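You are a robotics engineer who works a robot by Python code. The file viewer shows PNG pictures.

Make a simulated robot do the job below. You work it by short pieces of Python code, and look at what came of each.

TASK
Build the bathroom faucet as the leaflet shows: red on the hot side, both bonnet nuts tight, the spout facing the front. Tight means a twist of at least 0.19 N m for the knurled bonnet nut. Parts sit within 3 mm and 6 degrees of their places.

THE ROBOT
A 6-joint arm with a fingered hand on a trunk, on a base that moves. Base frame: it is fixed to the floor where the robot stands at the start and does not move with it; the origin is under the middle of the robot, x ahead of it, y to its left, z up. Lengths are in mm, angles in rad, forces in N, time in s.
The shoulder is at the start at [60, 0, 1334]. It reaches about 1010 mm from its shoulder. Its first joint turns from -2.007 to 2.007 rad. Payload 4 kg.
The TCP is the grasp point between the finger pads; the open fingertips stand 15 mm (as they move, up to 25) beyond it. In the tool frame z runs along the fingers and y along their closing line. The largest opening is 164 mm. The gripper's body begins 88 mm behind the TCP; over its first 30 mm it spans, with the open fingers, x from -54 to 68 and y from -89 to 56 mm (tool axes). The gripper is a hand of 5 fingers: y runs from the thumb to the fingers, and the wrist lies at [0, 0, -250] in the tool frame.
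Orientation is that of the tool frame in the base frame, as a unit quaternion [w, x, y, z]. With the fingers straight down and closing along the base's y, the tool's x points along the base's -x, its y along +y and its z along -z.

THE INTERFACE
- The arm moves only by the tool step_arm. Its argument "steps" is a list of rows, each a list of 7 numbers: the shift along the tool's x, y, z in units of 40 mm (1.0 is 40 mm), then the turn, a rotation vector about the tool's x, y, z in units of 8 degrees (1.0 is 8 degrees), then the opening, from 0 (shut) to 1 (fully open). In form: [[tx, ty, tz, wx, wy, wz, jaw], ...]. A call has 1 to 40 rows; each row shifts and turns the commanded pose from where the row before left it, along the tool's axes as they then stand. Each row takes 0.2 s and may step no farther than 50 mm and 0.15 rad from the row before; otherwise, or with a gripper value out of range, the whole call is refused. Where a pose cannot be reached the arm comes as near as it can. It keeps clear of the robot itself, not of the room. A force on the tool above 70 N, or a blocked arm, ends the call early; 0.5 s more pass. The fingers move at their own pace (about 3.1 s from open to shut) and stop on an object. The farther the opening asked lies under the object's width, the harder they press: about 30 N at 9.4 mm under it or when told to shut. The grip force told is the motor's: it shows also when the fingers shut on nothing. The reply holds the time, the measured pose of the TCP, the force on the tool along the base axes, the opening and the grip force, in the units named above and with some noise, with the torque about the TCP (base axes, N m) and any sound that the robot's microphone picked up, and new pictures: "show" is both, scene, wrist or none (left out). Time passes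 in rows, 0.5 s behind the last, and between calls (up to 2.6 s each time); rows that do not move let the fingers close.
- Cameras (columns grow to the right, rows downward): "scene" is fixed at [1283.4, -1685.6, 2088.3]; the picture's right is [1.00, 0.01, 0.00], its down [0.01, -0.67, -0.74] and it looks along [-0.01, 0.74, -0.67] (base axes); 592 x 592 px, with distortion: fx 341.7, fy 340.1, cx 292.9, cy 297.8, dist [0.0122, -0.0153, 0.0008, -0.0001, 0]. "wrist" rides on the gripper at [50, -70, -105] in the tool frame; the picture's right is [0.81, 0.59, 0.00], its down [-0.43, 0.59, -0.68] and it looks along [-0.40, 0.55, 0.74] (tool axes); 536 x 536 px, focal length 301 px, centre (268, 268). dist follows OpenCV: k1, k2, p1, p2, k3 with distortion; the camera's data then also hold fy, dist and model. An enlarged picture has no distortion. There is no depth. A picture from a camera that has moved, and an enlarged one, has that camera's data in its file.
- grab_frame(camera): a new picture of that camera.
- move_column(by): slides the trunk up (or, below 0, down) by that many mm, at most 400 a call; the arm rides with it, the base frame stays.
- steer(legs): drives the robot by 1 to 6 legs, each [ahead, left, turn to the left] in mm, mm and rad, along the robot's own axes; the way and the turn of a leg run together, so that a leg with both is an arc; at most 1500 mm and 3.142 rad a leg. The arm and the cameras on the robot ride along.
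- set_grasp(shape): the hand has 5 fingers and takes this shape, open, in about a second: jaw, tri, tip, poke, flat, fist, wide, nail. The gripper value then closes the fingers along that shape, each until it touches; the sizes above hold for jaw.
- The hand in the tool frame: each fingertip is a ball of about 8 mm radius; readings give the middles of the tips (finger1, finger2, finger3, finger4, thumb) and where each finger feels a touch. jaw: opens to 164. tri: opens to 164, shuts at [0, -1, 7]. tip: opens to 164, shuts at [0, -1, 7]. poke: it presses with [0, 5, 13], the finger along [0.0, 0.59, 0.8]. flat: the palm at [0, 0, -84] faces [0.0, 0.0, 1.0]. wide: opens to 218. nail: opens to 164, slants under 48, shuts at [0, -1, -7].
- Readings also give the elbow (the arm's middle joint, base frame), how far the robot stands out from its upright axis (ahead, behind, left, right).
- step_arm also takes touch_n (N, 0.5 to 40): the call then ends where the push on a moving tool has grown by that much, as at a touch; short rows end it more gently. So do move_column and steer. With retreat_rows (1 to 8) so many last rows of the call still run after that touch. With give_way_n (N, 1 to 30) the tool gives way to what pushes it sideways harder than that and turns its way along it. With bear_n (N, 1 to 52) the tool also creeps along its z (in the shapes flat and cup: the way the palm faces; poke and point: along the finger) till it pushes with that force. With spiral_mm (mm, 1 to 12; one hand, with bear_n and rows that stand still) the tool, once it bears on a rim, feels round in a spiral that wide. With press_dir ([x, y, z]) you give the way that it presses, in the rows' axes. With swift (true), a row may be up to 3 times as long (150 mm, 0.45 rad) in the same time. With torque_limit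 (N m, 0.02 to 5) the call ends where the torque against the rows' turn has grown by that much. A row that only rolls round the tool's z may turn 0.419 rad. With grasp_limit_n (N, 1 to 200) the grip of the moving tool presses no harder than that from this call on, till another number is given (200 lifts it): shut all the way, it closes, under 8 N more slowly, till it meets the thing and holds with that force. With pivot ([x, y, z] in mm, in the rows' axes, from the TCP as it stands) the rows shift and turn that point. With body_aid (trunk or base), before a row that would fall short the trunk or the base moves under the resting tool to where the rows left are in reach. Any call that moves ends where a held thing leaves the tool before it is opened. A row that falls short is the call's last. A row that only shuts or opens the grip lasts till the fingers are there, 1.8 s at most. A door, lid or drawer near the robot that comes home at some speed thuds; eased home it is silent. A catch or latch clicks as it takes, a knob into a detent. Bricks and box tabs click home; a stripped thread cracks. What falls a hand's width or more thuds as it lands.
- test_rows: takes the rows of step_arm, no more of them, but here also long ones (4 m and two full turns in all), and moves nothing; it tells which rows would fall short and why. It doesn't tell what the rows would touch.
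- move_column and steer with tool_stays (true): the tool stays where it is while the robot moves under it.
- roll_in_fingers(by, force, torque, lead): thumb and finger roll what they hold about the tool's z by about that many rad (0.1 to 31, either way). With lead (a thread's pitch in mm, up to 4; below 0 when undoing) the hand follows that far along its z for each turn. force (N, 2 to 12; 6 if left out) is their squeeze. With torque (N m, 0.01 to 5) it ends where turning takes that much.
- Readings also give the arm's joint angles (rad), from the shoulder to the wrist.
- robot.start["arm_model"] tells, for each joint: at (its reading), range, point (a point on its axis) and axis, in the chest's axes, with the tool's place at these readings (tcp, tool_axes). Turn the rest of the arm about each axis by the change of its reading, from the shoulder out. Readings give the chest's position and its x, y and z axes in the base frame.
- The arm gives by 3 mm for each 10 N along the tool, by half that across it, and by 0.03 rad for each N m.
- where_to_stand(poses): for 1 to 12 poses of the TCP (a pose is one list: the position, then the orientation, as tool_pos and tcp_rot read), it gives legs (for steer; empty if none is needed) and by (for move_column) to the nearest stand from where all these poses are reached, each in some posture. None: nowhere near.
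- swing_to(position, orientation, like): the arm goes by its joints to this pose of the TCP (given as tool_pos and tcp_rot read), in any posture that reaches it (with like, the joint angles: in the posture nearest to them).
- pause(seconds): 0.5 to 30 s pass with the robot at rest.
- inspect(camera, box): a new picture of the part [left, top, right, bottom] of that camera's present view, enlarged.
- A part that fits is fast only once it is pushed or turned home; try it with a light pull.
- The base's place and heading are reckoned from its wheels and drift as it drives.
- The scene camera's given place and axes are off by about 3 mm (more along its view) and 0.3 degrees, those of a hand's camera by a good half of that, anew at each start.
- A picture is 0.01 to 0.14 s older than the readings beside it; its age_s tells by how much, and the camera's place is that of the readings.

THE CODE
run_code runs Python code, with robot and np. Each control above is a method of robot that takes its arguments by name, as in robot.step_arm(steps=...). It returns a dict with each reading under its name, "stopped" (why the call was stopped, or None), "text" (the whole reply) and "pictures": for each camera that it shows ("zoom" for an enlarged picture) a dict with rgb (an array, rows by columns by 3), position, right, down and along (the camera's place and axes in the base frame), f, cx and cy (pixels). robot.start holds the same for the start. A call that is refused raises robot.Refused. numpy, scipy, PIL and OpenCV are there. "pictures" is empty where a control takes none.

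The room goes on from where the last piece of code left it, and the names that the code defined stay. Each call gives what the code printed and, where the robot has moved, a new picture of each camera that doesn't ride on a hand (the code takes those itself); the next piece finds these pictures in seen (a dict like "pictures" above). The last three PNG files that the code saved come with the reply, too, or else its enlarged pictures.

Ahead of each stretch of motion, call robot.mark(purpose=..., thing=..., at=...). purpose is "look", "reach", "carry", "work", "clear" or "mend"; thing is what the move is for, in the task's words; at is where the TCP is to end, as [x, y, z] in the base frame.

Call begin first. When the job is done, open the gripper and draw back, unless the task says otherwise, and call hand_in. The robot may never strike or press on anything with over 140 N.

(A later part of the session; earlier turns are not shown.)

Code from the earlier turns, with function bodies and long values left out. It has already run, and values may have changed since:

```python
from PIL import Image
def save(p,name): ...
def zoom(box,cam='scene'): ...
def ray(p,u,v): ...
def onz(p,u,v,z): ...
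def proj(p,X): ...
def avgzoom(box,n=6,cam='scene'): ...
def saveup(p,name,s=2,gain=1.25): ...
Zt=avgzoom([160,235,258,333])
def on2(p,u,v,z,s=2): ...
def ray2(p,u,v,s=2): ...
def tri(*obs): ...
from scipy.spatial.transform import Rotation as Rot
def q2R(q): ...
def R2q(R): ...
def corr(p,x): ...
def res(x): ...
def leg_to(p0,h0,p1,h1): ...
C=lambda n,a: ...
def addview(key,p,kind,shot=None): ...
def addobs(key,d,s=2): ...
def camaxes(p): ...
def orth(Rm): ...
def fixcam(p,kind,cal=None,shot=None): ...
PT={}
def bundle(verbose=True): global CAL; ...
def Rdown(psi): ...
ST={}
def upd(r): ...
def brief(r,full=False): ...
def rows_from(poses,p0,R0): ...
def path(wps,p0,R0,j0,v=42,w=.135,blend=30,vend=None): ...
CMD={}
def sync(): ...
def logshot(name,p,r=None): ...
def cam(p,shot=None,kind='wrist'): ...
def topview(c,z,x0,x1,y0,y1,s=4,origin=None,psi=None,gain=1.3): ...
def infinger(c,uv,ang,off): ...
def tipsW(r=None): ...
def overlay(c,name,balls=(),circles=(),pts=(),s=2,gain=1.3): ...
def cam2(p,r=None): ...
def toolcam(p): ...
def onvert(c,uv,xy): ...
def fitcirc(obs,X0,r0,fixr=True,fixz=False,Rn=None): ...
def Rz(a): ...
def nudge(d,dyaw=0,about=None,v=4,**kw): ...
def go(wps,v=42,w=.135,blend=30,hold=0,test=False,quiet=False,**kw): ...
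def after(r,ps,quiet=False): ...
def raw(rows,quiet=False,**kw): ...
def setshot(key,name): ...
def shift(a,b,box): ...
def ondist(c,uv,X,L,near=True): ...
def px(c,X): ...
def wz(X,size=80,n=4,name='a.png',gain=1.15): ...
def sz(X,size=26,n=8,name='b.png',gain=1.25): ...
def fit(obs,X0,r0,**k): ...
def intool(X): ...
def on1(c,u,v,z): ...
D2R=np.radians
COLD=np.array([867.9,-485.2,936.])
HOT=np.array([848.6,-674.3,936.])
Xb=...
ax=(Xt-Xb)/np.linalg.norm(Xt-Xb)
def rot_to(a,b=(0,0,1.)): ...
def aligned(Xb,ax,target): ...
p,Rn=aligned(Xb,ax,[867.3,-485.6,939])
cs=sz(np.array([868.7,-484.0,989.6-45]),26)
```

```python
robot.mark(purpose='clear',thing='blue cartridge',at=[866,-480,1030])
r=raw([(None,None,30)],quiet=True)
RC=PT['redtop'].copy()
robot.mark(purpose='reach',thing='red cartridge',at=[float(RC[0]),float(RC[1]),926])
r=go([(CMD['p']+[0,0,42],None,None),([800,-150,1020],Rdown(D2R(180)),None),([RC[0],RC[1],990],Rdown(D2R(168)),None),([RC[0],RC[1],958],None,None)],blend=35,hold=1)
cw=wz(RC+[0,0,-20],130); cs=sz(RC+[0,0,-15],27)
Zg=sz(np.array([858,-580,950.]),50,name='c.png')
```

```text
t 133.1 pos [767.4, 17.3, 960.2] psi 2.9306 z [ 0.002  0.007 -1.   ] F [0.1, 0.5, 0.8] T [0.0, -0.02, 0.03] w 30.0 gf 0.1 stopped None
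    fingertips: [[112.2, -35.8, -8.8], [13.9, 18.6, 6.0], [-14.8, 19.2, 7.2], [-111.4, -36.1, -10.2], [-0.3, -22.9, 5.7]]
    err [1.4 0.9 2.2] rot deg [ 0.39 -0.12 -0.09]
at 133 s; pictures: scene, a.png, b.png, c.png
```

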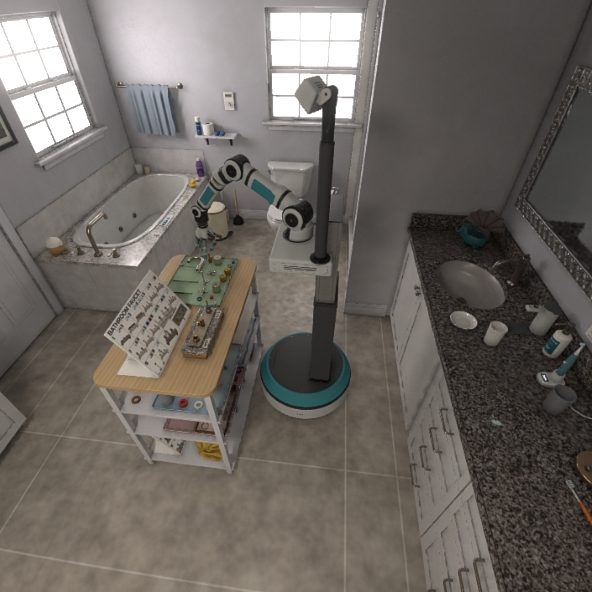

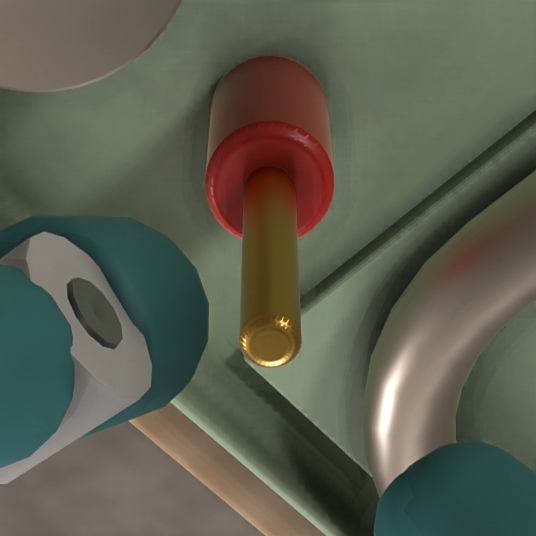

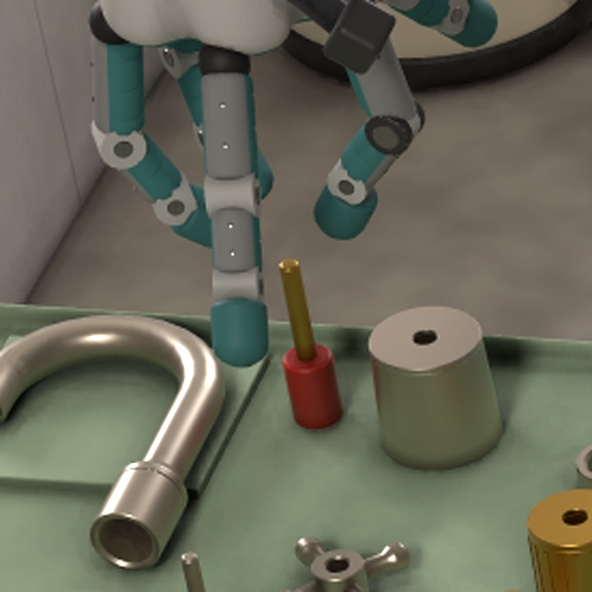

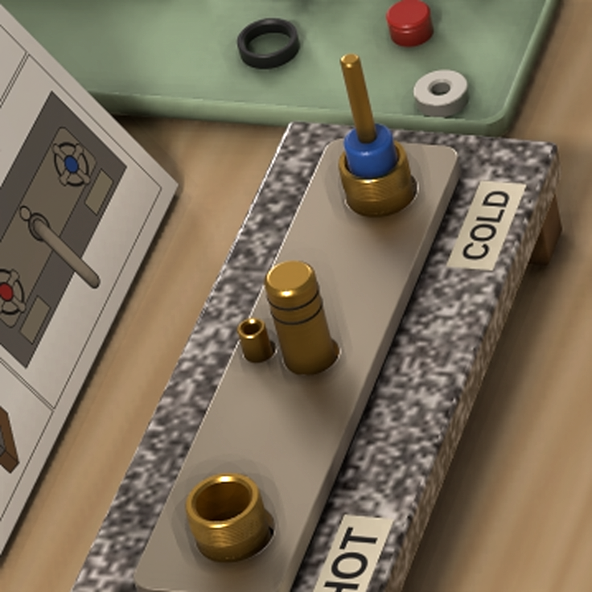

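```python
X,_,e=fit([(cw,'c',(270,342)),(cs,'c',(289,265))],RC,3); print(X,e,intool(X))
Xf,rb,e=fit([(cw,'e',[(210,110),(329,110),(270,56),(232,70),(308,70)]),(cs,'e',[(291,413),(316,428),(342,409)])],RC-[0,0,72],10); print(Xf,e)
def resync(k=.7):
    CMD['p']=CMD['p']+k*(ST['p']-CMD['p']); CMD['R']=Rot.from_rotvec(k*Rot.from_matrix(ST['R']@CMD['R'].T).as_rotvec()).as_matrix()@CMD['R']
resync(.8)
Xm=(X+Xf+RC)/3
T_=np.r_[Xm[:2],925]
r=go([(np.r_[T_[:2],948],Rdown(D2R(168)),None),(T_,None,None)],v=14,blend=5,touch_n=4)
r=raw([(None,None,0)]*5,grasp_limit_n=8)
robot.mark(purpose='carry',thing='red cartridge',at=[849,-674,989])
r=go([(CMD['p']+[0,0,14],None,None)],v=7,quiet=True)
r=go([(CMD['p']+[0,-10,110],None,None),([815,-400,1075],Rdown(D2R(195)),None),([HOT[0]-8,HOT[1]+10,1062],Rdown(D2R(219)),None),([HOT[0],HOT[1],1035],None,None)],v=40,blend=45,hold=2)
cw=wz(ST['p']-[0,0,55],160); cs=sz(ST['p']-[0,0,55],30)
cb=wz(HOT,50,name='c.png',gain=2.2)
```

```text
[765.871  16.11  927.174] 0.01 [ 1.721  1.268 33.013]
[765.839  16.066 856.115] 1.53
t 135.1 pos [766.3, 16.1, 923.3] psi 2.9306 z [-0.001  0.002 -1.   ] F [1.4, 0.0, 1.0] T [0.0, -0.01, -0.02] w 30.0 gf 0.1 stopped None
    fingertips: [[112.2, -35.8, -8.8], [13.9, 18.6, 6.0], [-14.8, 19.2, 7.2], [-111.4, -36.1, -10.2], [-0.3, -22.9, 5.7]]
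    err [ 0.4 -0.1 -1.7] rot deg [ 0.09  0.07 -0.09]
t 137.1 pos [766.2, 16.1, 923.4] psi 2.9306 z [-0.001  0.002 -1.   ] F [0.4, -0.4, 0.2] T [0.03, 0.01, 0.0] w 3.1 gf 8.2 stopped None
    mean force: [-0.15, -0.08, 0.18]
    fingertips: [[97.9, -32.0, 0.8], [5.4, 8.7, 7.4], [-6.3, 6.9, 6.9], [-101.6, -32.5, -0.8], [0.1, -9.3, 5.5]]
    touch: [-, [2.7, 3.3, 6.7], [-1.9, 3.0, 6.9], -, [1.2, -3.8, 6.0]]
    err [ 0.3 -0.1 -1.6] rot deg [ 0.09  0.07 -0.09]
t 143.9 pos [846.9, -676.9, 1033.3] psi 3.8191 z [-0.004 -0.    -1.   ] F [0.2, 0.3, 0.0] T [0.0, 0.0, 0.02] w 2.6 gf 7.0 stopped None
    mean force: [-0.17, -0.01, -0.34]
    fingertips: [[95.3, -31.1, 3.5], [5.4, 8.7, 7.4], [-6.3, 6.9, 6.9], [-99.4, -31.2, -0.3], [0.1, -9.3, 7.2]]
    touch: [-, [3.6, 4.2, 6.9], [-1.5, 2.4, 7.0], -, [1.2, -2.9, 6.1]]
    err [-1.7 -2.6 -1.7] rot deg [-0.    0.26 -0.18]
at 144 s; pictures: scene, a.png, b.png, c.png
```

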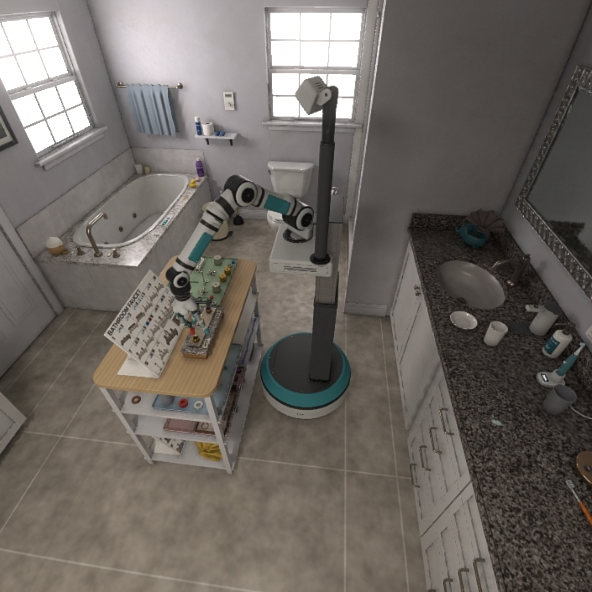

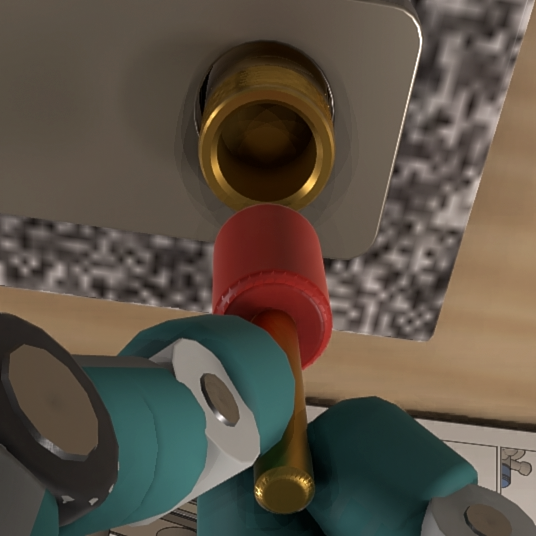

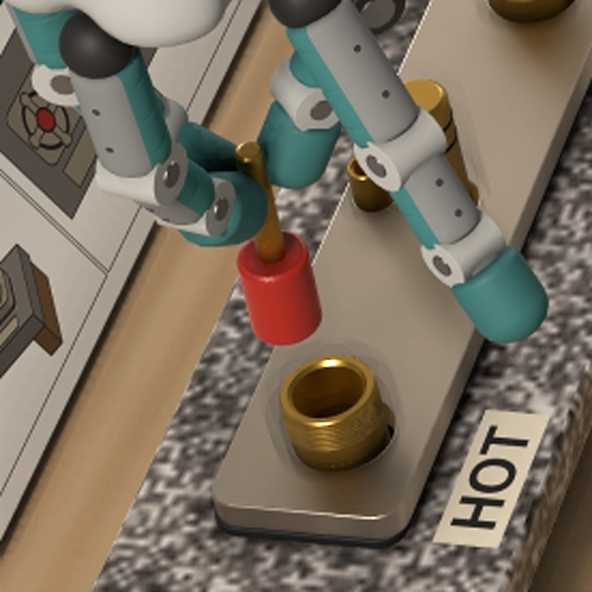

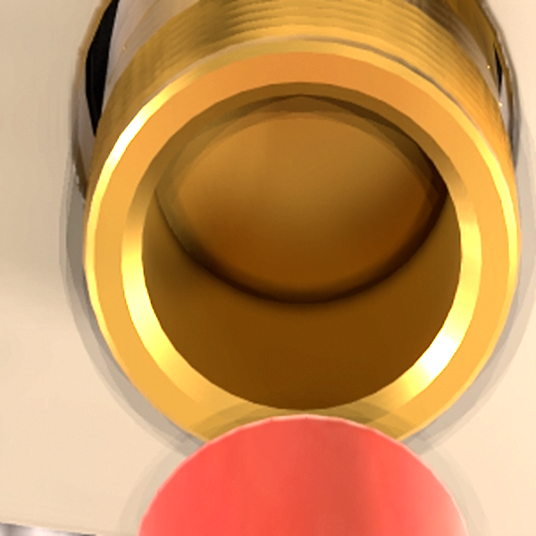

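```python
Xp,rp,e=fit([(cb,'e',[(84,245),(521,245),(303,38),(130,385),(470,385)]),(cs,'e',[(280,403),(376,385),(345,354),(318,430),(292,423)])],HOT,13.6,fixr=False); print('post',Xp,rp,e)
Xi,ri,e=fit([(cb,'e',[(142,255),(461,255),(302,409),(200,372),(405,372)])],Xp-[0,0,1],10.3,fixr=False,fixz=True); print('bore',Xi,ri,e)
best=min(np.arange(5,35,.25),key=lambda d:sum((np.linalg.norm(onz(cb,u,v,Xp[2]-d)[:2]-Xi[:2])-ri)**2 for u,v in [(165,225),(230,288),(300,304),(380,280),(440,215)])); print('depth',best)
Xt,_,e=fit([(cw,'c',(284,492)),(cs,'c',(247,150))],ST['p'],3); print('top',Xt,e,intool(Xt))
Xb,_,e=fit([(cw,'e',[(214,252),(228,220),(267,204),(303,217),(320,252)]),(cs,'e',[(253,330),(267,342),(287,345),(308,337),(320,315)])],ST['p']-[0,0,68],10); print('bottom',Xb,e,intool(Xb))
ax=(Xt-Xb)/np.linalg.norm(Xt-Xb); print(ax,np.degrees(np.arccos(ax[2])),np.linalg.norm(Xt-Xb))
```

```text
post [ 849.261 -676.416  936.654] 13.83 1.96
bore [ 849.29  -676.438  935.654] 10.12 0.12
depth 17.25
top [ 847.488 -678.977 1039.031] 3.32 [ 1.971  0.864 -5.733]
bottom [ 843.684 -676.833  968.453] 2.19 [-1.89   2.235 64.861]
[ 0.054 -0.03   0.998] 3.540269953565769 70.71301643436547
at 144 s; pictures: none, as the robot has not moved
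```

```python
p,Rn=aligned(Xb,ax,[Xp[0],Xp[1],Xp[2]+3.5])
r=go([(p+[0,0,10],Rn,None),(p,None,None)],v=9,blend=4,hold=1)
cw=wz(ST['p']-[0,0,62],90); cs=sz(ST['p']-[0,0,62],27)
```

```text
t 145.3 pos [849.5, -672.6, 1006.7] psi 3.8215 z [ 0.053 -0.028 -0.998] F [0.7, -0.3, -0.9] T [0.0, -0.01, -0.02] w 2.6 gf 7.3 stopped None
    fingertips: [[95.3, -31.1, 3.5], [6.6, 9.0, 7.1], [-5.6, 7.2, 7.0], [-99.4, -31.2, -0.3], [0.1, -9.3, 7.2]]
    touch: [-, [4.4, 3.6, 6.7], [-0.9, 3.4, 6.9], -, [1.8, -3.3, 6.3]]
    err [-1.2 -0.7 -0.1] rot deg [ 0.16  0.03 -0.08]
at 145 s; pictures: scene, a.png, b.png
```

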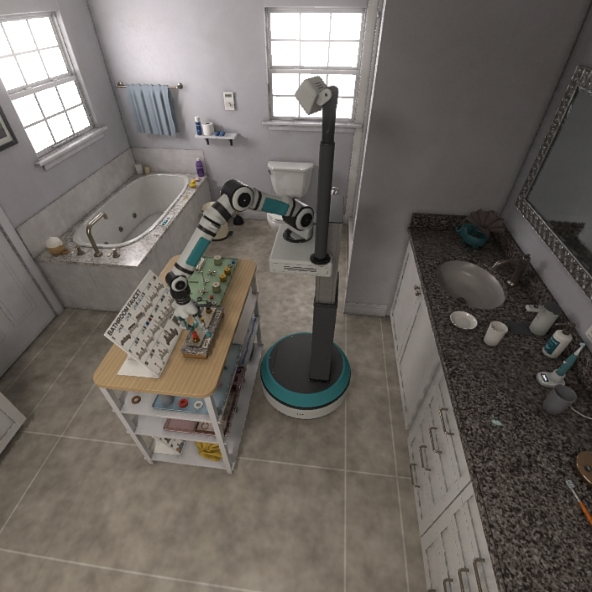

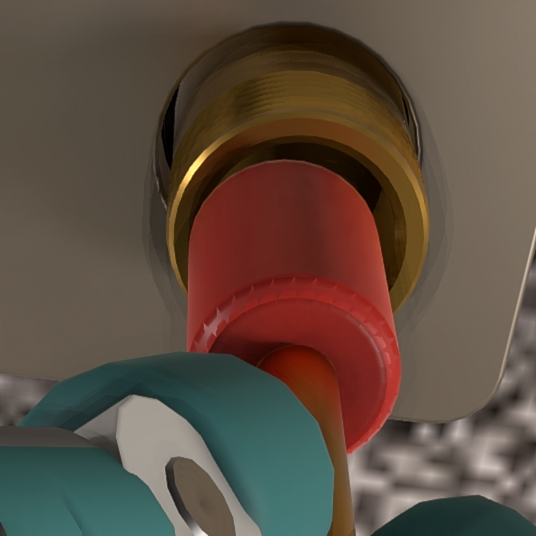

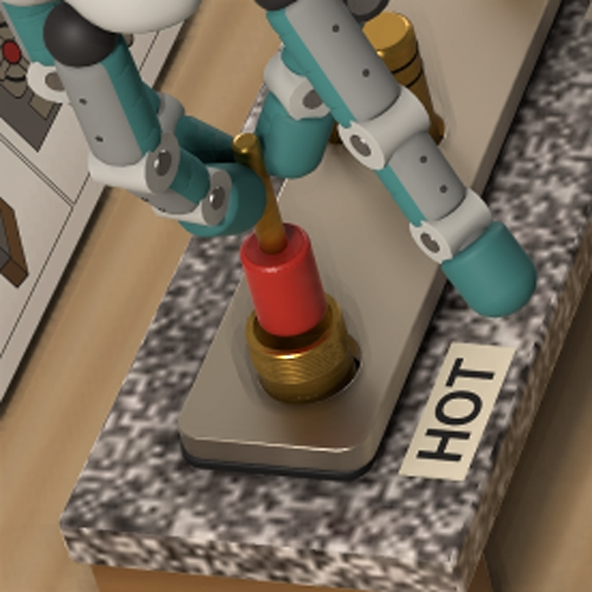

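```python
p=CMD['p']+[0,-2.0,-1]
r=go([(p,None,None),(p+[0,0,-26],None,None)],v=4,blend=.5,touch_n=7)
cw=wz(ST['p']-[0,0,45],130); cs=sz(ST['p']-[0,0,45],27)
```

```text
t 147.6 pos [848.8, -675.1, 986.6] psi 3.8234 z [ 0.053 -0.028 -0.998] F [0.4, 1.4, 2.6] T [-0.02, 0.01, 0.02] w 2.6 gf 8.0 stopped stopped in row 9: the force on the tool changed by as much as was asked; the commanded pose now lies on the row's line, as far along as the tool got
    fingertips: [[95.3, -31.1, 3.5], [5.4, 8.4, 8.0], [-5.7, 7.2, 6.8], [-99.4, -31.2, -0.3], [-0.1, -9.5, 6.5]]
    touch: [-, [4.2, 4.0, 7.4], [-1.1, 2.8, 7.1], -, [0.4, -2.7, 5.8]]
    stopped in row 9: the force on the tool changed by as much as was asked; the commanded pose now lies on the row's line, as far along as the tool got
    err [-1.9 -1.2  0. ] rot deg [0.15 0.03 0.03]
at 148 s; pictures: scene, a.png, b.png
```

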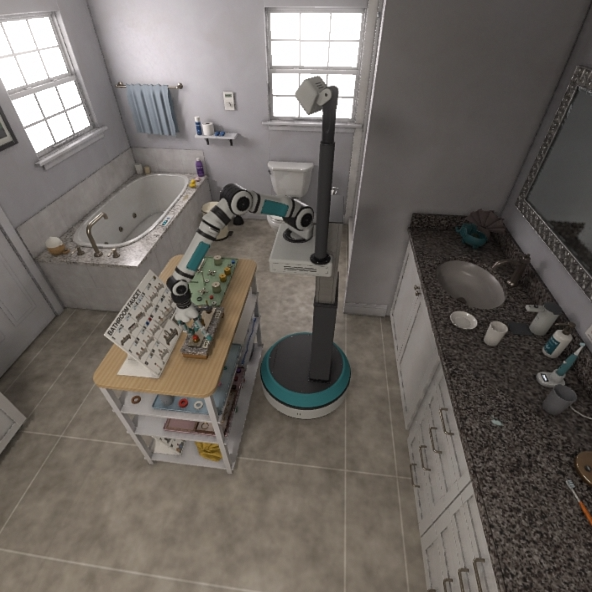

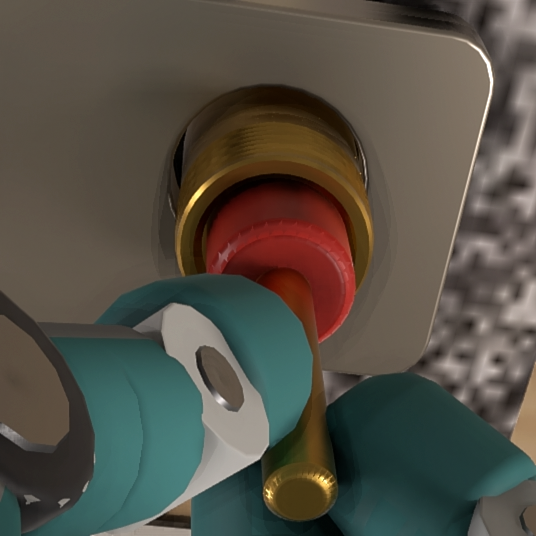

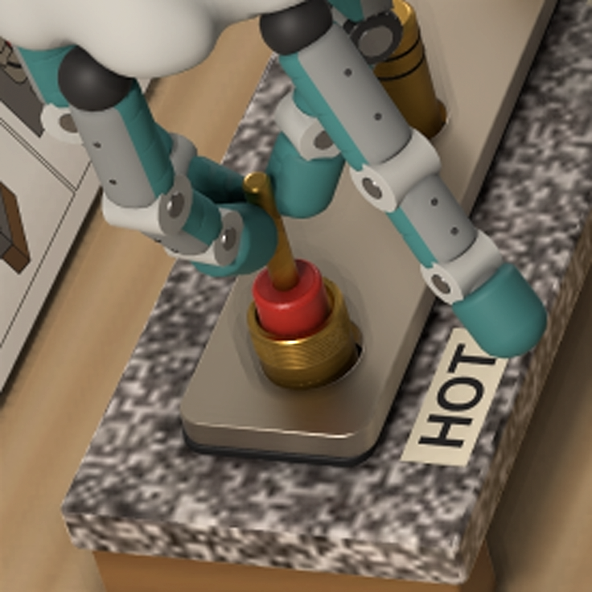

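```python
robot.mark(purpose='clear',thing='red cartridge',at=[849,-660,1035])
r=raw([(None,None,30)],quiet=True)
r=go([(CMD['p']+[0,0,28],None,None),([850,-655,1040],Rdown(D2R(215)),60)],v=30,blend=12,quiet=True)
ct=cam(Zt,kind='scene')
for n,(uv,z) in dict(capR=((619,743),865.3),oring=((476,767),862),slv1=((672,594),902.7)).items(): PT[n]=on2(ct,*uv,z); print(n,PT[n])
c1=cam(Zg20 if False else Zt,kind='scene')
Zw1=avgzoom([196,290,230,324],n=8); c1=cam(Zw1,kind='scene')
im=topview(c1,865,-70,50,-45,75,5,PT['wash1'],0,1.3); Image.fromarray(im).save('a.png')
```

```text
capR [ 837.82  -314.374  865.3  ]
oring [ 775.482 -327.811  862.   ]
slv1 [ 856.268 -253.811  902.7  ]
at 151 s; pictures: scene, a.png
```

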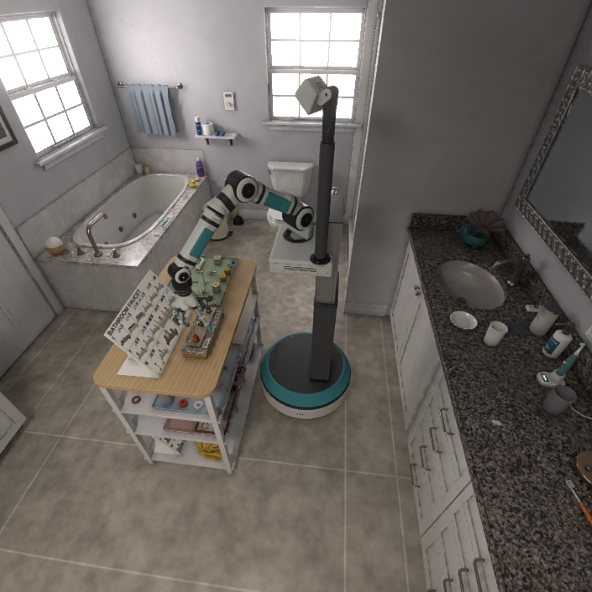

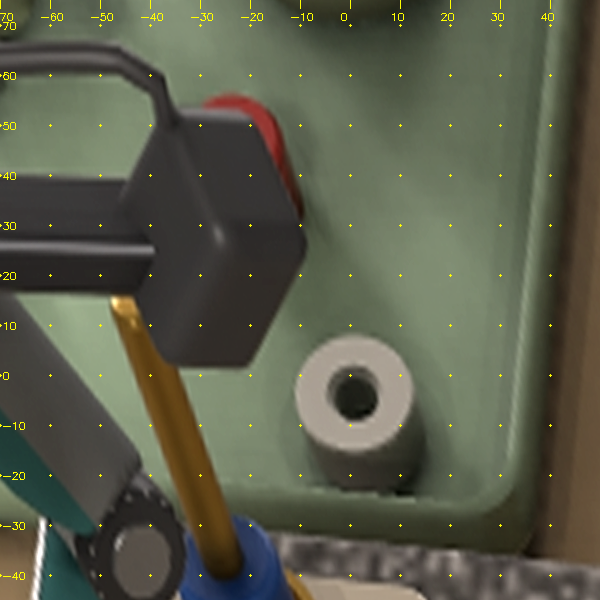

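```python
Wp_=PT['wash1']
robot.mark(purpose='reach',thing='washer',at=[float(Wp_[0]),float(Wp_[1]),871])
r=go([([858,-430,1035],Rdown(D2R(255)),40),([Wp_[0],Wp_[1],1000],Rdown(D2R(268)),34),([Wp_[0],Wp_[1],905],None,34)],blend=35,hold=1)
cw=wz(Wp_,150); cs=sz(Wp_+[0,0,15],32)
```

```text
t 153.4 pos [860.2, -360.3, 904.1] psi 4.6724 z [-0.004  0.004 -1.   ] F [-0.1, 0.2, 0.4] T [0.0, 0.03, -0.03] w 33.0 gf 0.2 stopped None
    fingertips: [[108.5, -34.1, -7.7], [14.7, 20.2, 7.0], [-13.9, 19.2, 6.0], [-109.8, -35.8, -7.4], [-0.5, -24.8, 6.6]]
    err [-0.5 -0.5 -0.9] rot deg [ 0.23  0.23 -0.29]
at 153 s; pictures: scene, a.png, b.png
```

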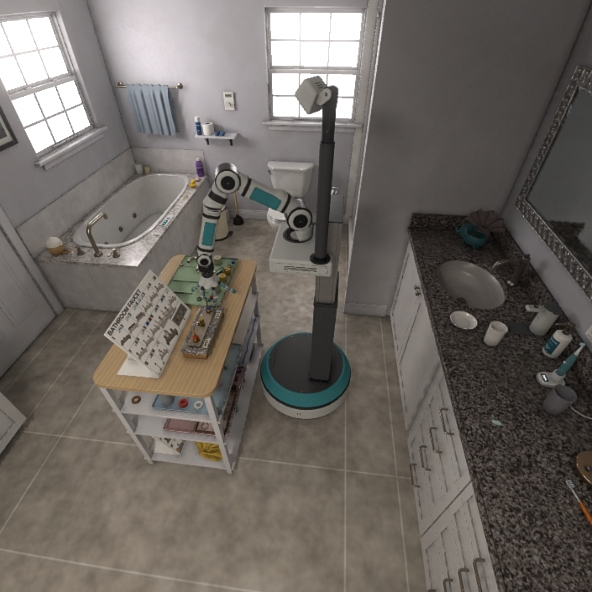

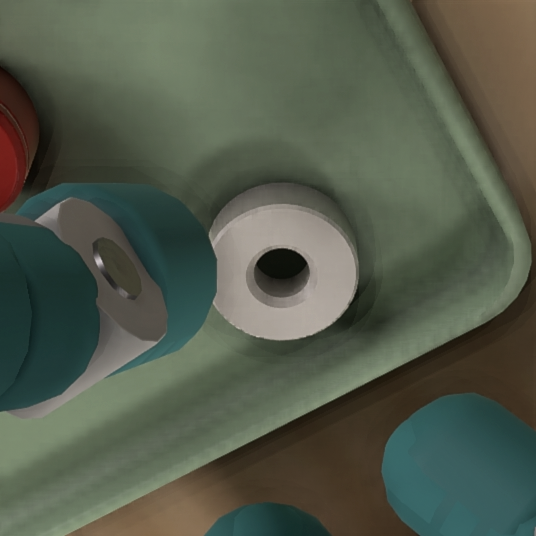

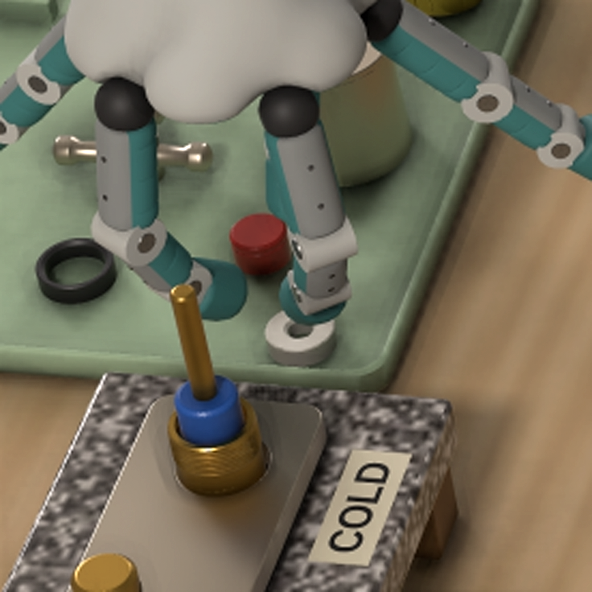

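```python
X,rr,e=fit([(cw,'e',[(358,272),(282,340),(282,204),(222,232),(228,320),(338,228),(336,320)]),(cs,'c',(299,332))],Wp_,11.5,fixr=False); print(X,rr,e,intool(X))
X2,_,e=fit([(cw,'e',[(358,272),(282,340),(282,204),(222,232),(228,320),(338,228),(336,320)])],Wp_,11.5,fixz=True); print(X2)
d=(X+X2)/2-ST['p']; T_=CMD['p']+[d[0],d[1],0]
r=go([(np.r_[T_[:2],886],None,25),(np.r_[T_[:2],869],None,25)],v=6,blend=4,touch_n=3)
cw=wz(ST['p']-[0,0,10],150); cs=sz(ST['p'],27)
```

```text
[ 861.508 -362.252  861.37 ] 11.81 1.41 [ 1.559  2.065 42.717]
[ 861.714 -362.23   861.446]
t 155.5 pos [859.7, -361.5, 876.9] psi 4.6724 z [-0.006  0.002 -1.   ] F [0.2, 2.5, 4.3] T [-0.02, 0.0, 0.0] w 25.0 gf 0.0 stopped stopped in row 8: the force on the tool changed by as much as was asked; the commanded pose now lies on the row's line, as far along as the tool got
    fingertips: [[110.3, -36.4, -9.5], [10.5, 14.9, 7.0], [-11.1, 15.8, 5.7], [-112.7, -36.4, -10.8], [0.2, -20.8, 5.8]]
    touch: [-, [9.6, 21.4, 13.6], [-9.0, 19.8, 13.7], -, -]
    stopped in row 8: the force on the tool changed by as much as was asked; the commanded pose now lies on the row's line, as far along as the tool got
    err [-2.5  0.3  0. ] rot deg [ 0.12  0.34 -0.29]
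at 156 s; pictures: scene, a.png, b.png
```

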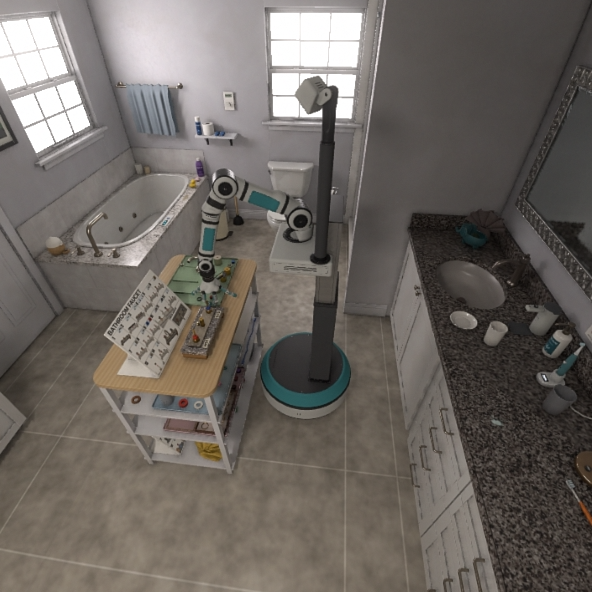

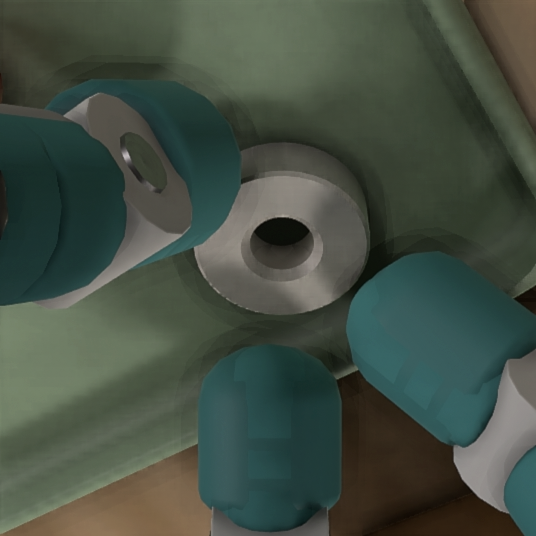

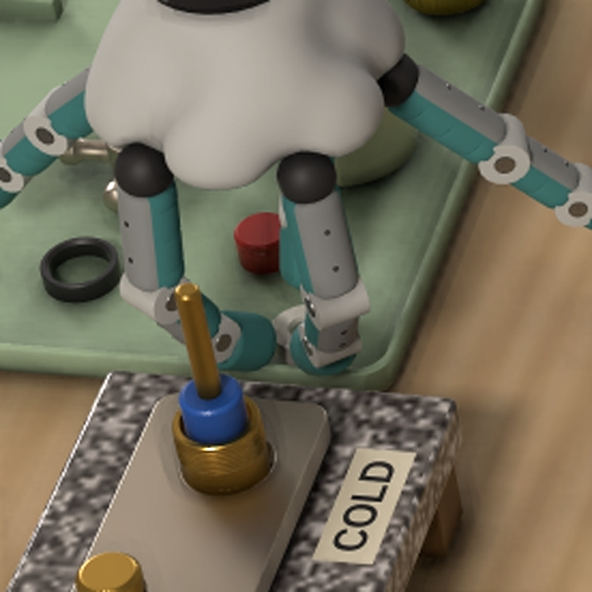

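```python
r=go([(CMD['p']+[0,3,-1],None,None),(CMD['p']+[0,11,-6.5],None,None)],v=2.5,blend=1,touch_n=5)
cw=wz(ST['p']-[0,0,10],150,name='c.png')
r=raw([(None,None,0)]*2,grasp_limit_n=5)
cw=wz(ST['p']-[0,0,10],150); cs=sz(ST['p']+[-30,0,0],32)
```

```text
t 157.2 pos [860.8, -353.4, 870.2] psi 4.6724 z [-0.006  0.002 -1.   ] F [0.0, -0.8, 2.1] T [-0.06, 0.04, -0.03] w 25.8 gf 0.1 stopped None
    fingertips: [[110.6, -35.3, -8.1], [12.5, 17.5, 7.0], [-13.7, 18.0, 8.1], [-112.7, -36.4, -10.8], [0.2, -20.8, 5.8]]
    touch: [-, -, [-11.6, 20.3, 15.8], -, -]
    err [-1.4 -2.6 -0.2] rot deg [ 0.12  0.34 -0.29]
t 158.8 pos [860.9, -350.8, 870.8] psi 4.6724 z [-0.006  0.004 -1.   ] F [-0.5, 0.0, 2.4] T [0.02, 0.0, 0.0] w 19.3 gf 4.6 stopped None
    mean force: [-0.08, -0.41, 2.21]
    fingertips: [[98.2, -32.7, 1.2], [10.9, 14.3, 7.0], [-10.3, 13.6, 7.2], [-95.7, -31.4, 1.2], [0.4, -17.2, 5.3]]
    touch: [-, [6.9, 8.5, 9.7], [-7.2, 9.5, 8.7], -, [0.5, -12.0, 9.6]]
    err [-1.3 -0.   0.4] rot deg [ 0.24  0.34 -0.29]
at 159 s; pictures: scene, c.png, a.png, b.png
```

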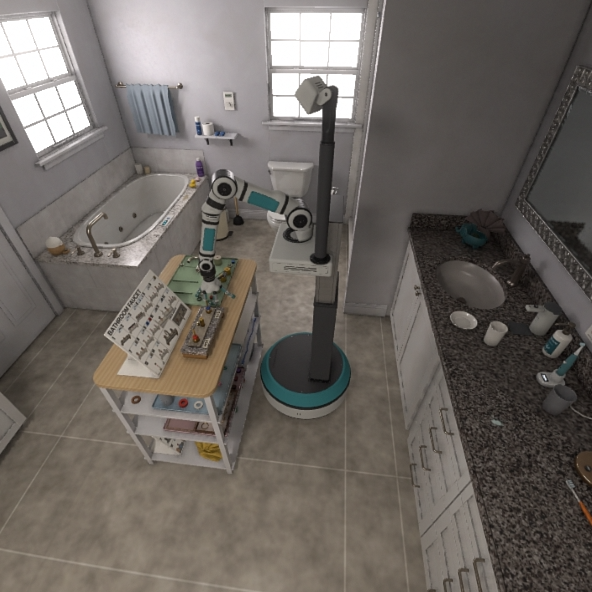

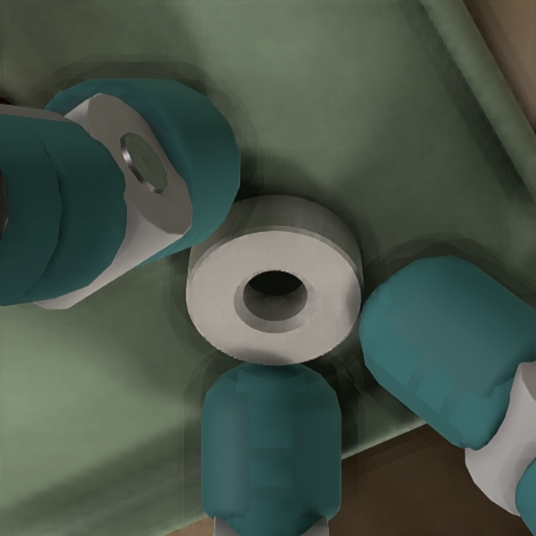

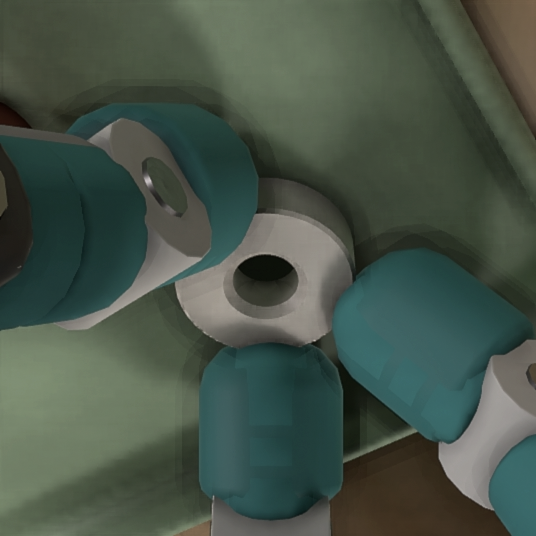

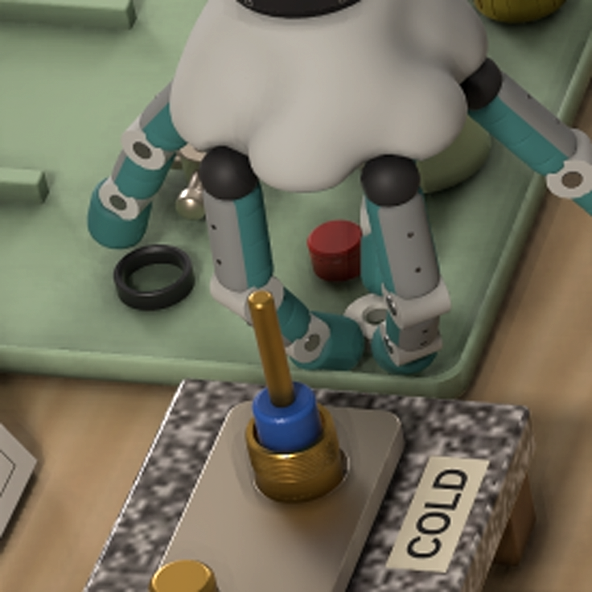

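```python
robot.mark(purpose='carry',thing='washer',at=[868,-485,965])
r=go([(CMD['p']+[0,0,16],None,None)],v=7,hold=1)
if not r['stopped']:
    r=go([(CMD['p']+[0,0,135],None,None),([COLD[0],COLD[1],1028],Rdown(D2R(222)),None),([COLD[0],COLD[1],1017],None,None)],v=36,blend=35,hold=2)
cw=wz(ST['p']-[0,0,22],110); cs=sz(ST['p']-[0,0,25],27)
```

```text
t 160.0 pos [862.2, -349.7, 877.9] psi 4.6724 z [-0.004  0.004 -1.   ] F [0.8, 0.2, -0.4] T [0.02, 0.01, -0.01] w 9.5 gf 0.0 stopped stopped in row 4: the held thing left the tool; the commanded pose is now the measured one
    fingertips: [[109.9, -35.1, -8.8], [8.4, 10.4, 6.6], [-7.9, 10.4, 6.9], [-111.6, -36.1, -9.9], [0.2, -12.8, 5.5]]
    stopped in row 4: the held thing left the tool; the commanded pose is now the measured one
    err [0. 0. 0.] rot deg [0. 0. 0.]
at 160 s; pictures: scene, a.png, b.png
```

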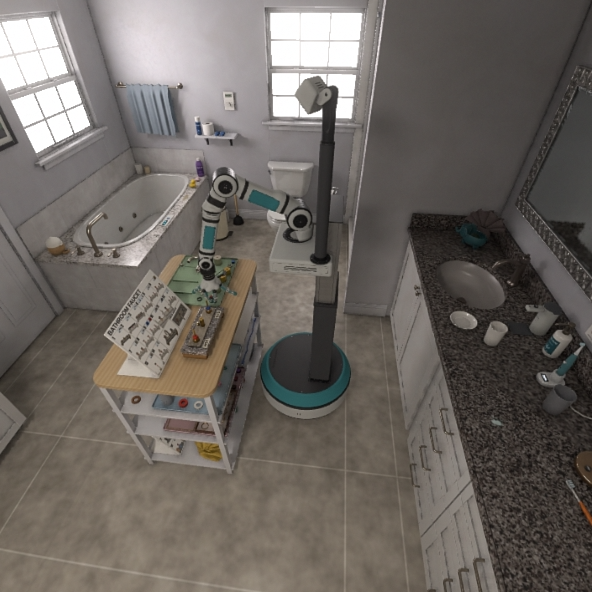

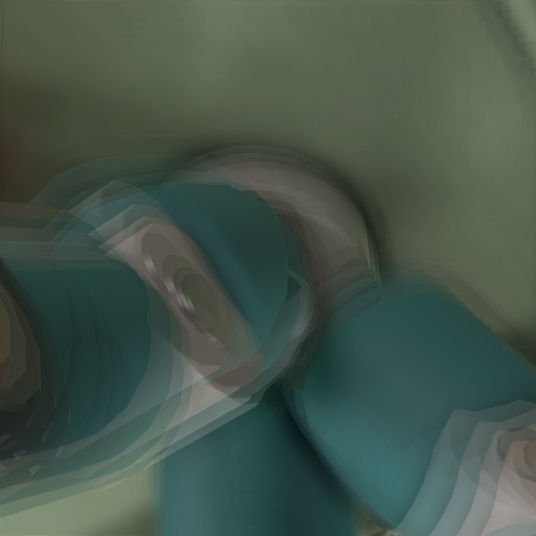

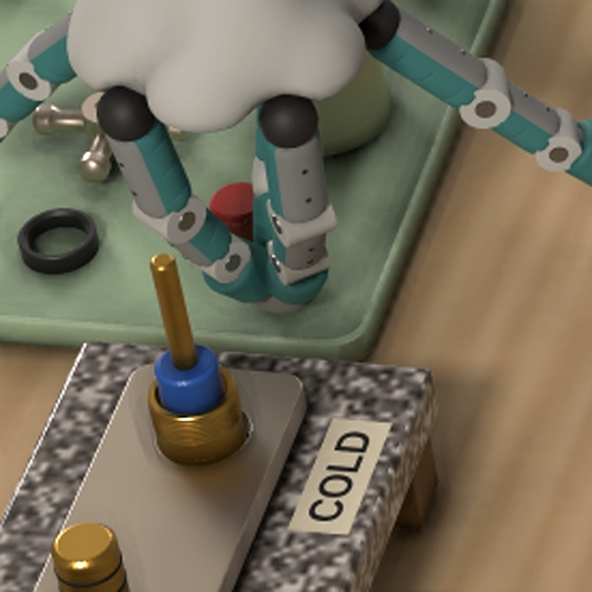

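```python
robot.mark(purpose='mend',thing='washer (stayed on the tray)',at=[862,-350,874])
r=raw([(None,None,24)],grasp_limit_n=9)
cw=wz(ST['p']-[0,0,14],150); cs=sz(ST['p']-[0,0,10],27)
```

```text
t 162.3 pos [859.6, -351.3, 881.0] psi 4.6724 z [-0.004  0.004 -1.   ] F [0.2, -0.1, 0.0] T [0.0, 0.02, 0.02] w 22.8 gf 0.1 stopped None
    mean force: [-0.12, -0.35, 0.29]
    fingertips: [[112.2, -36.5, -11.7], [12.3, 15.5, 5.7], [-10.3, 16.2, 6.7], [-111.7, -37.0, -11.3], [-0.4, -20.1, 7.2]]
    err [-2.6 -1.6  3.1] rot deg [0. 0. 0.]
at 162 s; pictures: scene, a.png, b.png
```

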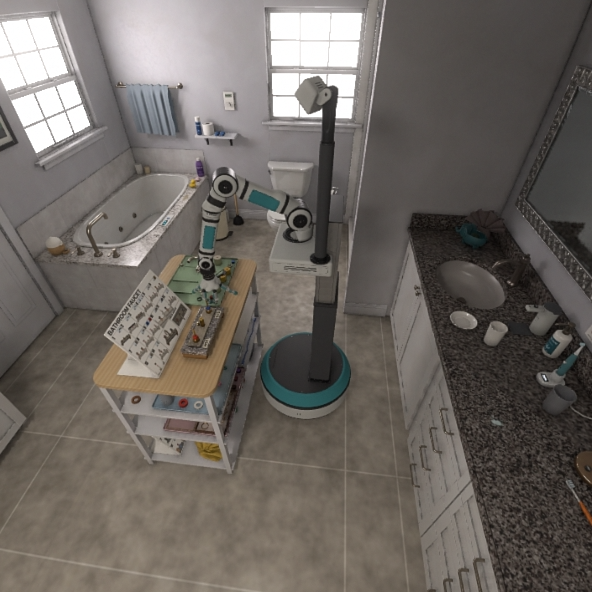

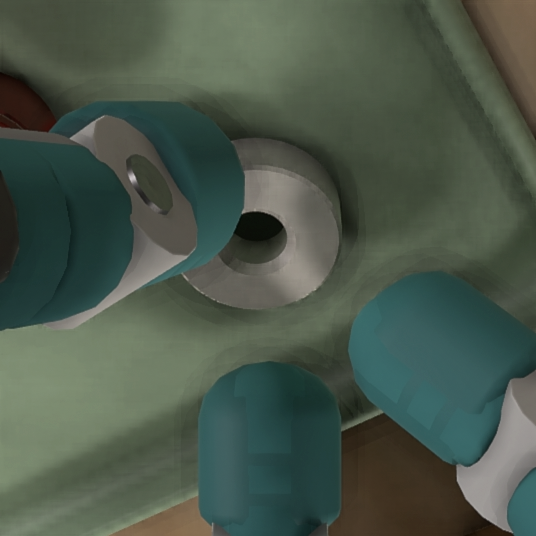

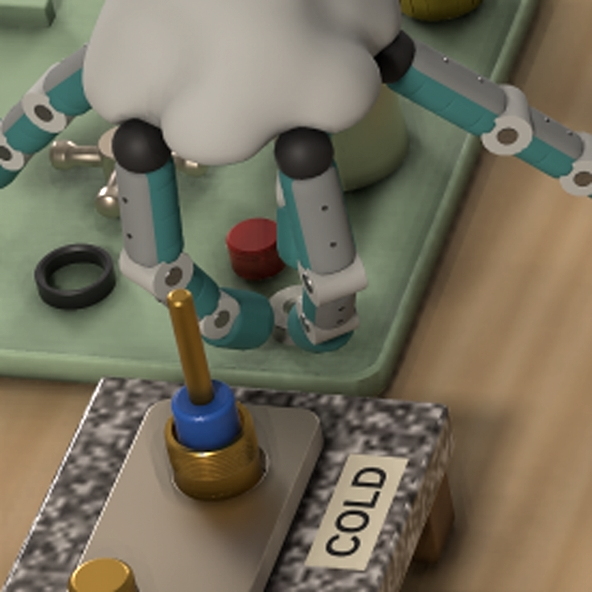

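```python
print(ST['p'],CMD)
print(ST['r']['text'])
cw=wz(np.array([860,-350,861.4]),70)
cs=sz(np.array([860,-350,861.4]),60)
```

```text
[ 859.6 -351.3  881. ] {'p': array([ 862.2, -349.7,  877.9]), 'R': array([[ 0.999, -0.04 , -0.004],
       [-0.04 , -0.999,  0.004],
       [-0.004, -0.004, -1.   ]]), 'j': 0.14634146341463414}
t: 162.3
tool_pos: [859.6, -351.3, 881.0]
tcp_rot: [-0.002, 1.0, -0.02, -0.002]
wrist_force: [0.2, -0.1, 0.0]
mean force: [-0.12, -0.35, 0.29]
wrist_torque: [0.0, 0.02, 0.02]
grip_width: 22.8
finger_force: 0.1
shape: tip
fingertips: [[112.2, -36.5, -11.7], [12.3, 15.5, 5.7], [-10.3, 16.2, 6.7], [-111.7, -37.0, -11.3], [-0.4, -20.1, 7.2]]
joint angles: [-0.293, 0.935, 0.0, 1.941, -0.007, 0.26, -1.34]
elbow: [1007.1, -326.7, 1514.3]
joints allow a turn about the tool's z of: [4.363, -1.571]
trunk travel left (down, up): [-862.0, 128.0]
robot x, y, heading: [1364.7, -276.2, 3.03]
stands out: [622.0, 310.0, 309.0, 308.0]
chest position: [1363.7, -276.9, 1333.5]
chest axes: [[-0.9941, 0.1082, -0.0017], [-0.1082, -0.9941, -0.0014], [-0.0018, -0.0012, 1.0]]
at 162 s; pictures: a.png, b.png
```

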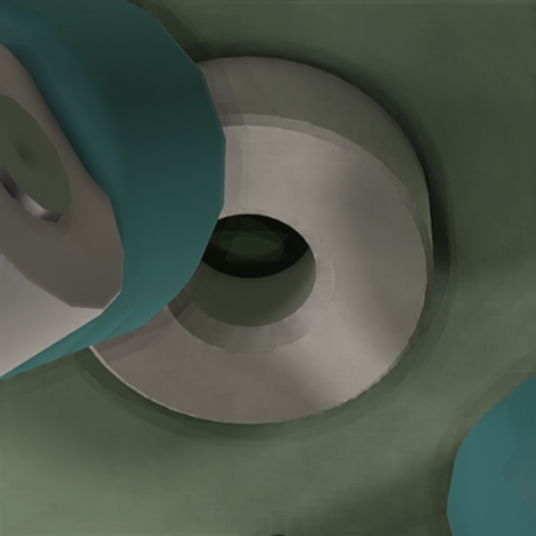

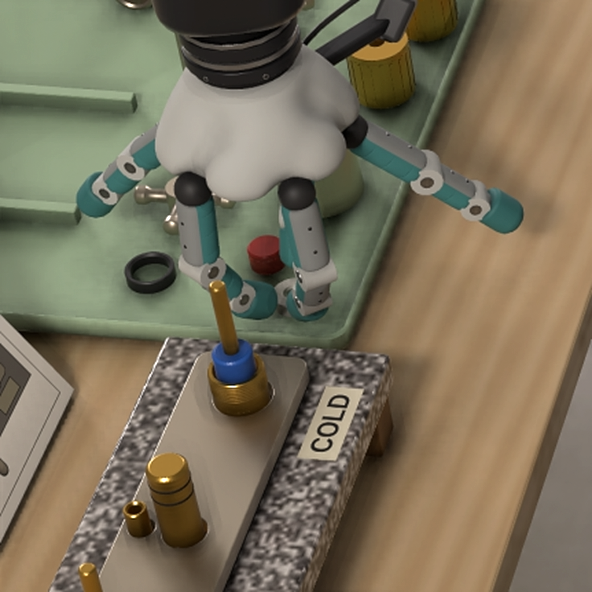

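```python
X,r_,e=fit([(cw,'e',[(426,275),(260,423),(250,126),(100,352),(385,372),(380,172)])],[860,-350,861.4],11.75,fixz=True,fixr=False); print(X,r_,e,intool(X))
X,r_,e=fit([(cw,'e',[(426,275),(260,423),(250,126),(100,352),(385,372),(380,172)])],[860,-350,861.4],11.75,fixz=False,fixr=True); print(X,r_,e,intool(X))
```

```text
[ 858.423 -350.075  861.4  ] 11.51 0.51 [-1.145 -1.1   19.609]
[ 857.289 -351.409  858.856] 11.75 0.52 [-2.215  0.288 22.153]
at 162 s; pictures: none, as the robot has not moved
```

```python
robot.mark(purpose='mend',thing='washer',at=[858.5,-351,873.5])
resync(.8)
tgt=np.array([858.3,-351.0,873.3])
r=go([(tgt,None,None)],v=4,touch_n=4)
```

```text
t 163.4 pos [859.3, -350.8, 871.3] psi 4.6724 z [-0.004  0.004 -1.   ] F [0.8, -0.6, 0.2] T [-0.01, -0.01, -0.02] w 23.0 gf 0.0 stopped None
    fingertips: [[112.2, -36.5, -11.7], [12.3, 15.5, 5.7], [-12.0, 15.5, 8.0], [-111.7, -37.0, -11.3], [-0.4, -20.1, 7.2]]
    err [ 1.   0.2 -2. ] rot deg [0. 0. 0.]
at 163 s; pictures: scene
```

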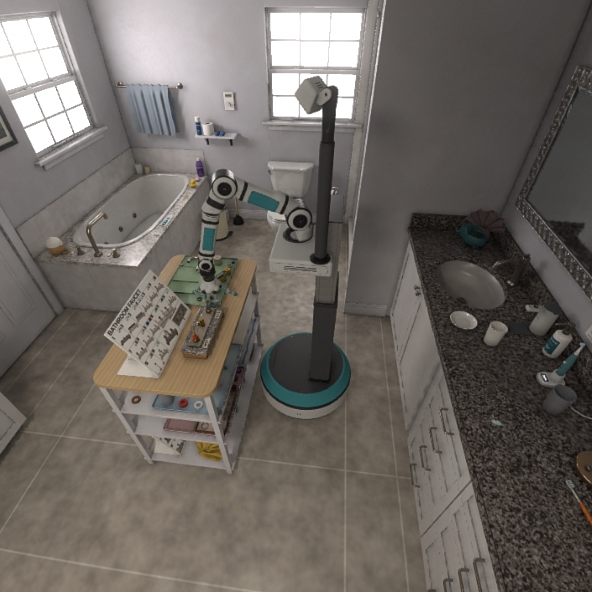

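```python
r=raw([((-0.8,0,1.5),None,None),((-0.5,0,1.0),None,None)])
cw=wz(np.array([858.5,-350,861.4]),90)
```

```text
t 164.1 pos [858.1, -352.8, 874.2] psi 4.6724 z [-0.004  0.004 -1.   ] F [-0.1, 0.8, 0.5] T [0.0, -0.02, 0.01] w 23.0 gf 0.0 stopped None
    fingertips: [[112.2, -36.5, -11.7], [12.3, 15.5, 5.7], [-12.0, 15.5, 8.0], [-111.7, -37.0, -11.3], [-0.4, -20.1, 7.2]]
    err [ 1.1 -1.8 -1.6] rot deg [0. 0. 0.]
at 164 s; pictures: scene, a.png
```

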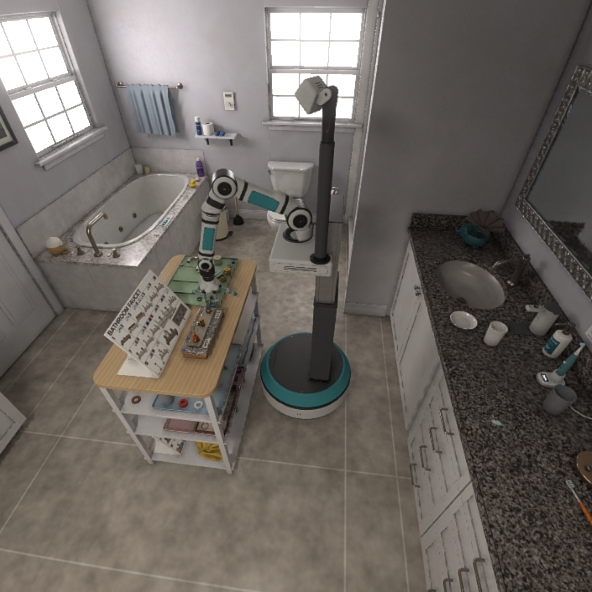

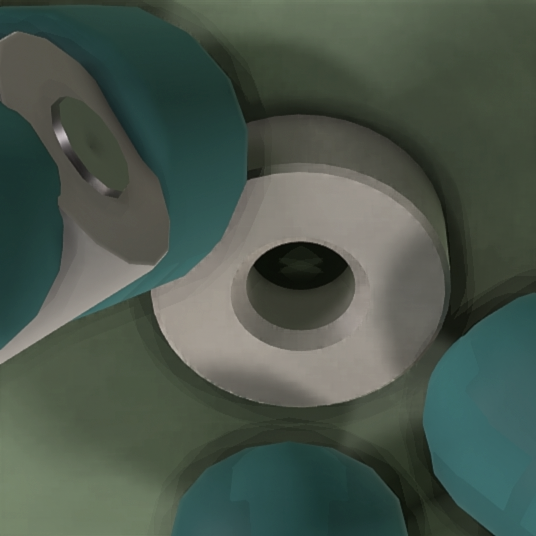

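```python
r=raw([(None,None,0),(None,None,0),((0,0,4),None,0),((0,0,8),None,0),((0,0,10),None,0),((0,0,8),None,0)],grasp_limit_n=9)
cw=wz(ST['p']+np.array([0,0,-13]),110)
```

```text
t 166.1 pos [857.3, -351.6, 897.6] psi 4.6724 z [-0.006  0.004 -1.   ] F [-0.5, -0.6, -0.5] T [-0.02, 0.0, 0.0] w 1.4 gf 0.0 stopped stopped in row 6: the held thing left the tool; the commanded pose is now the measured one
    fingertips: [[111.2, -36.1, -9.8], [6.8, 8.8, 7.5], [-7.5, 8.1, 6.6], [-111.5, -37.5, -10.2], [0.3, -8.2, 7.4]]
    stopped in row 6: the held thing left the tool; the commanded pose is now the measured one
    err [0. 0. 0.] rot deg [0. 0. 0.]
at 166 s; pictures: scene, a.png
```

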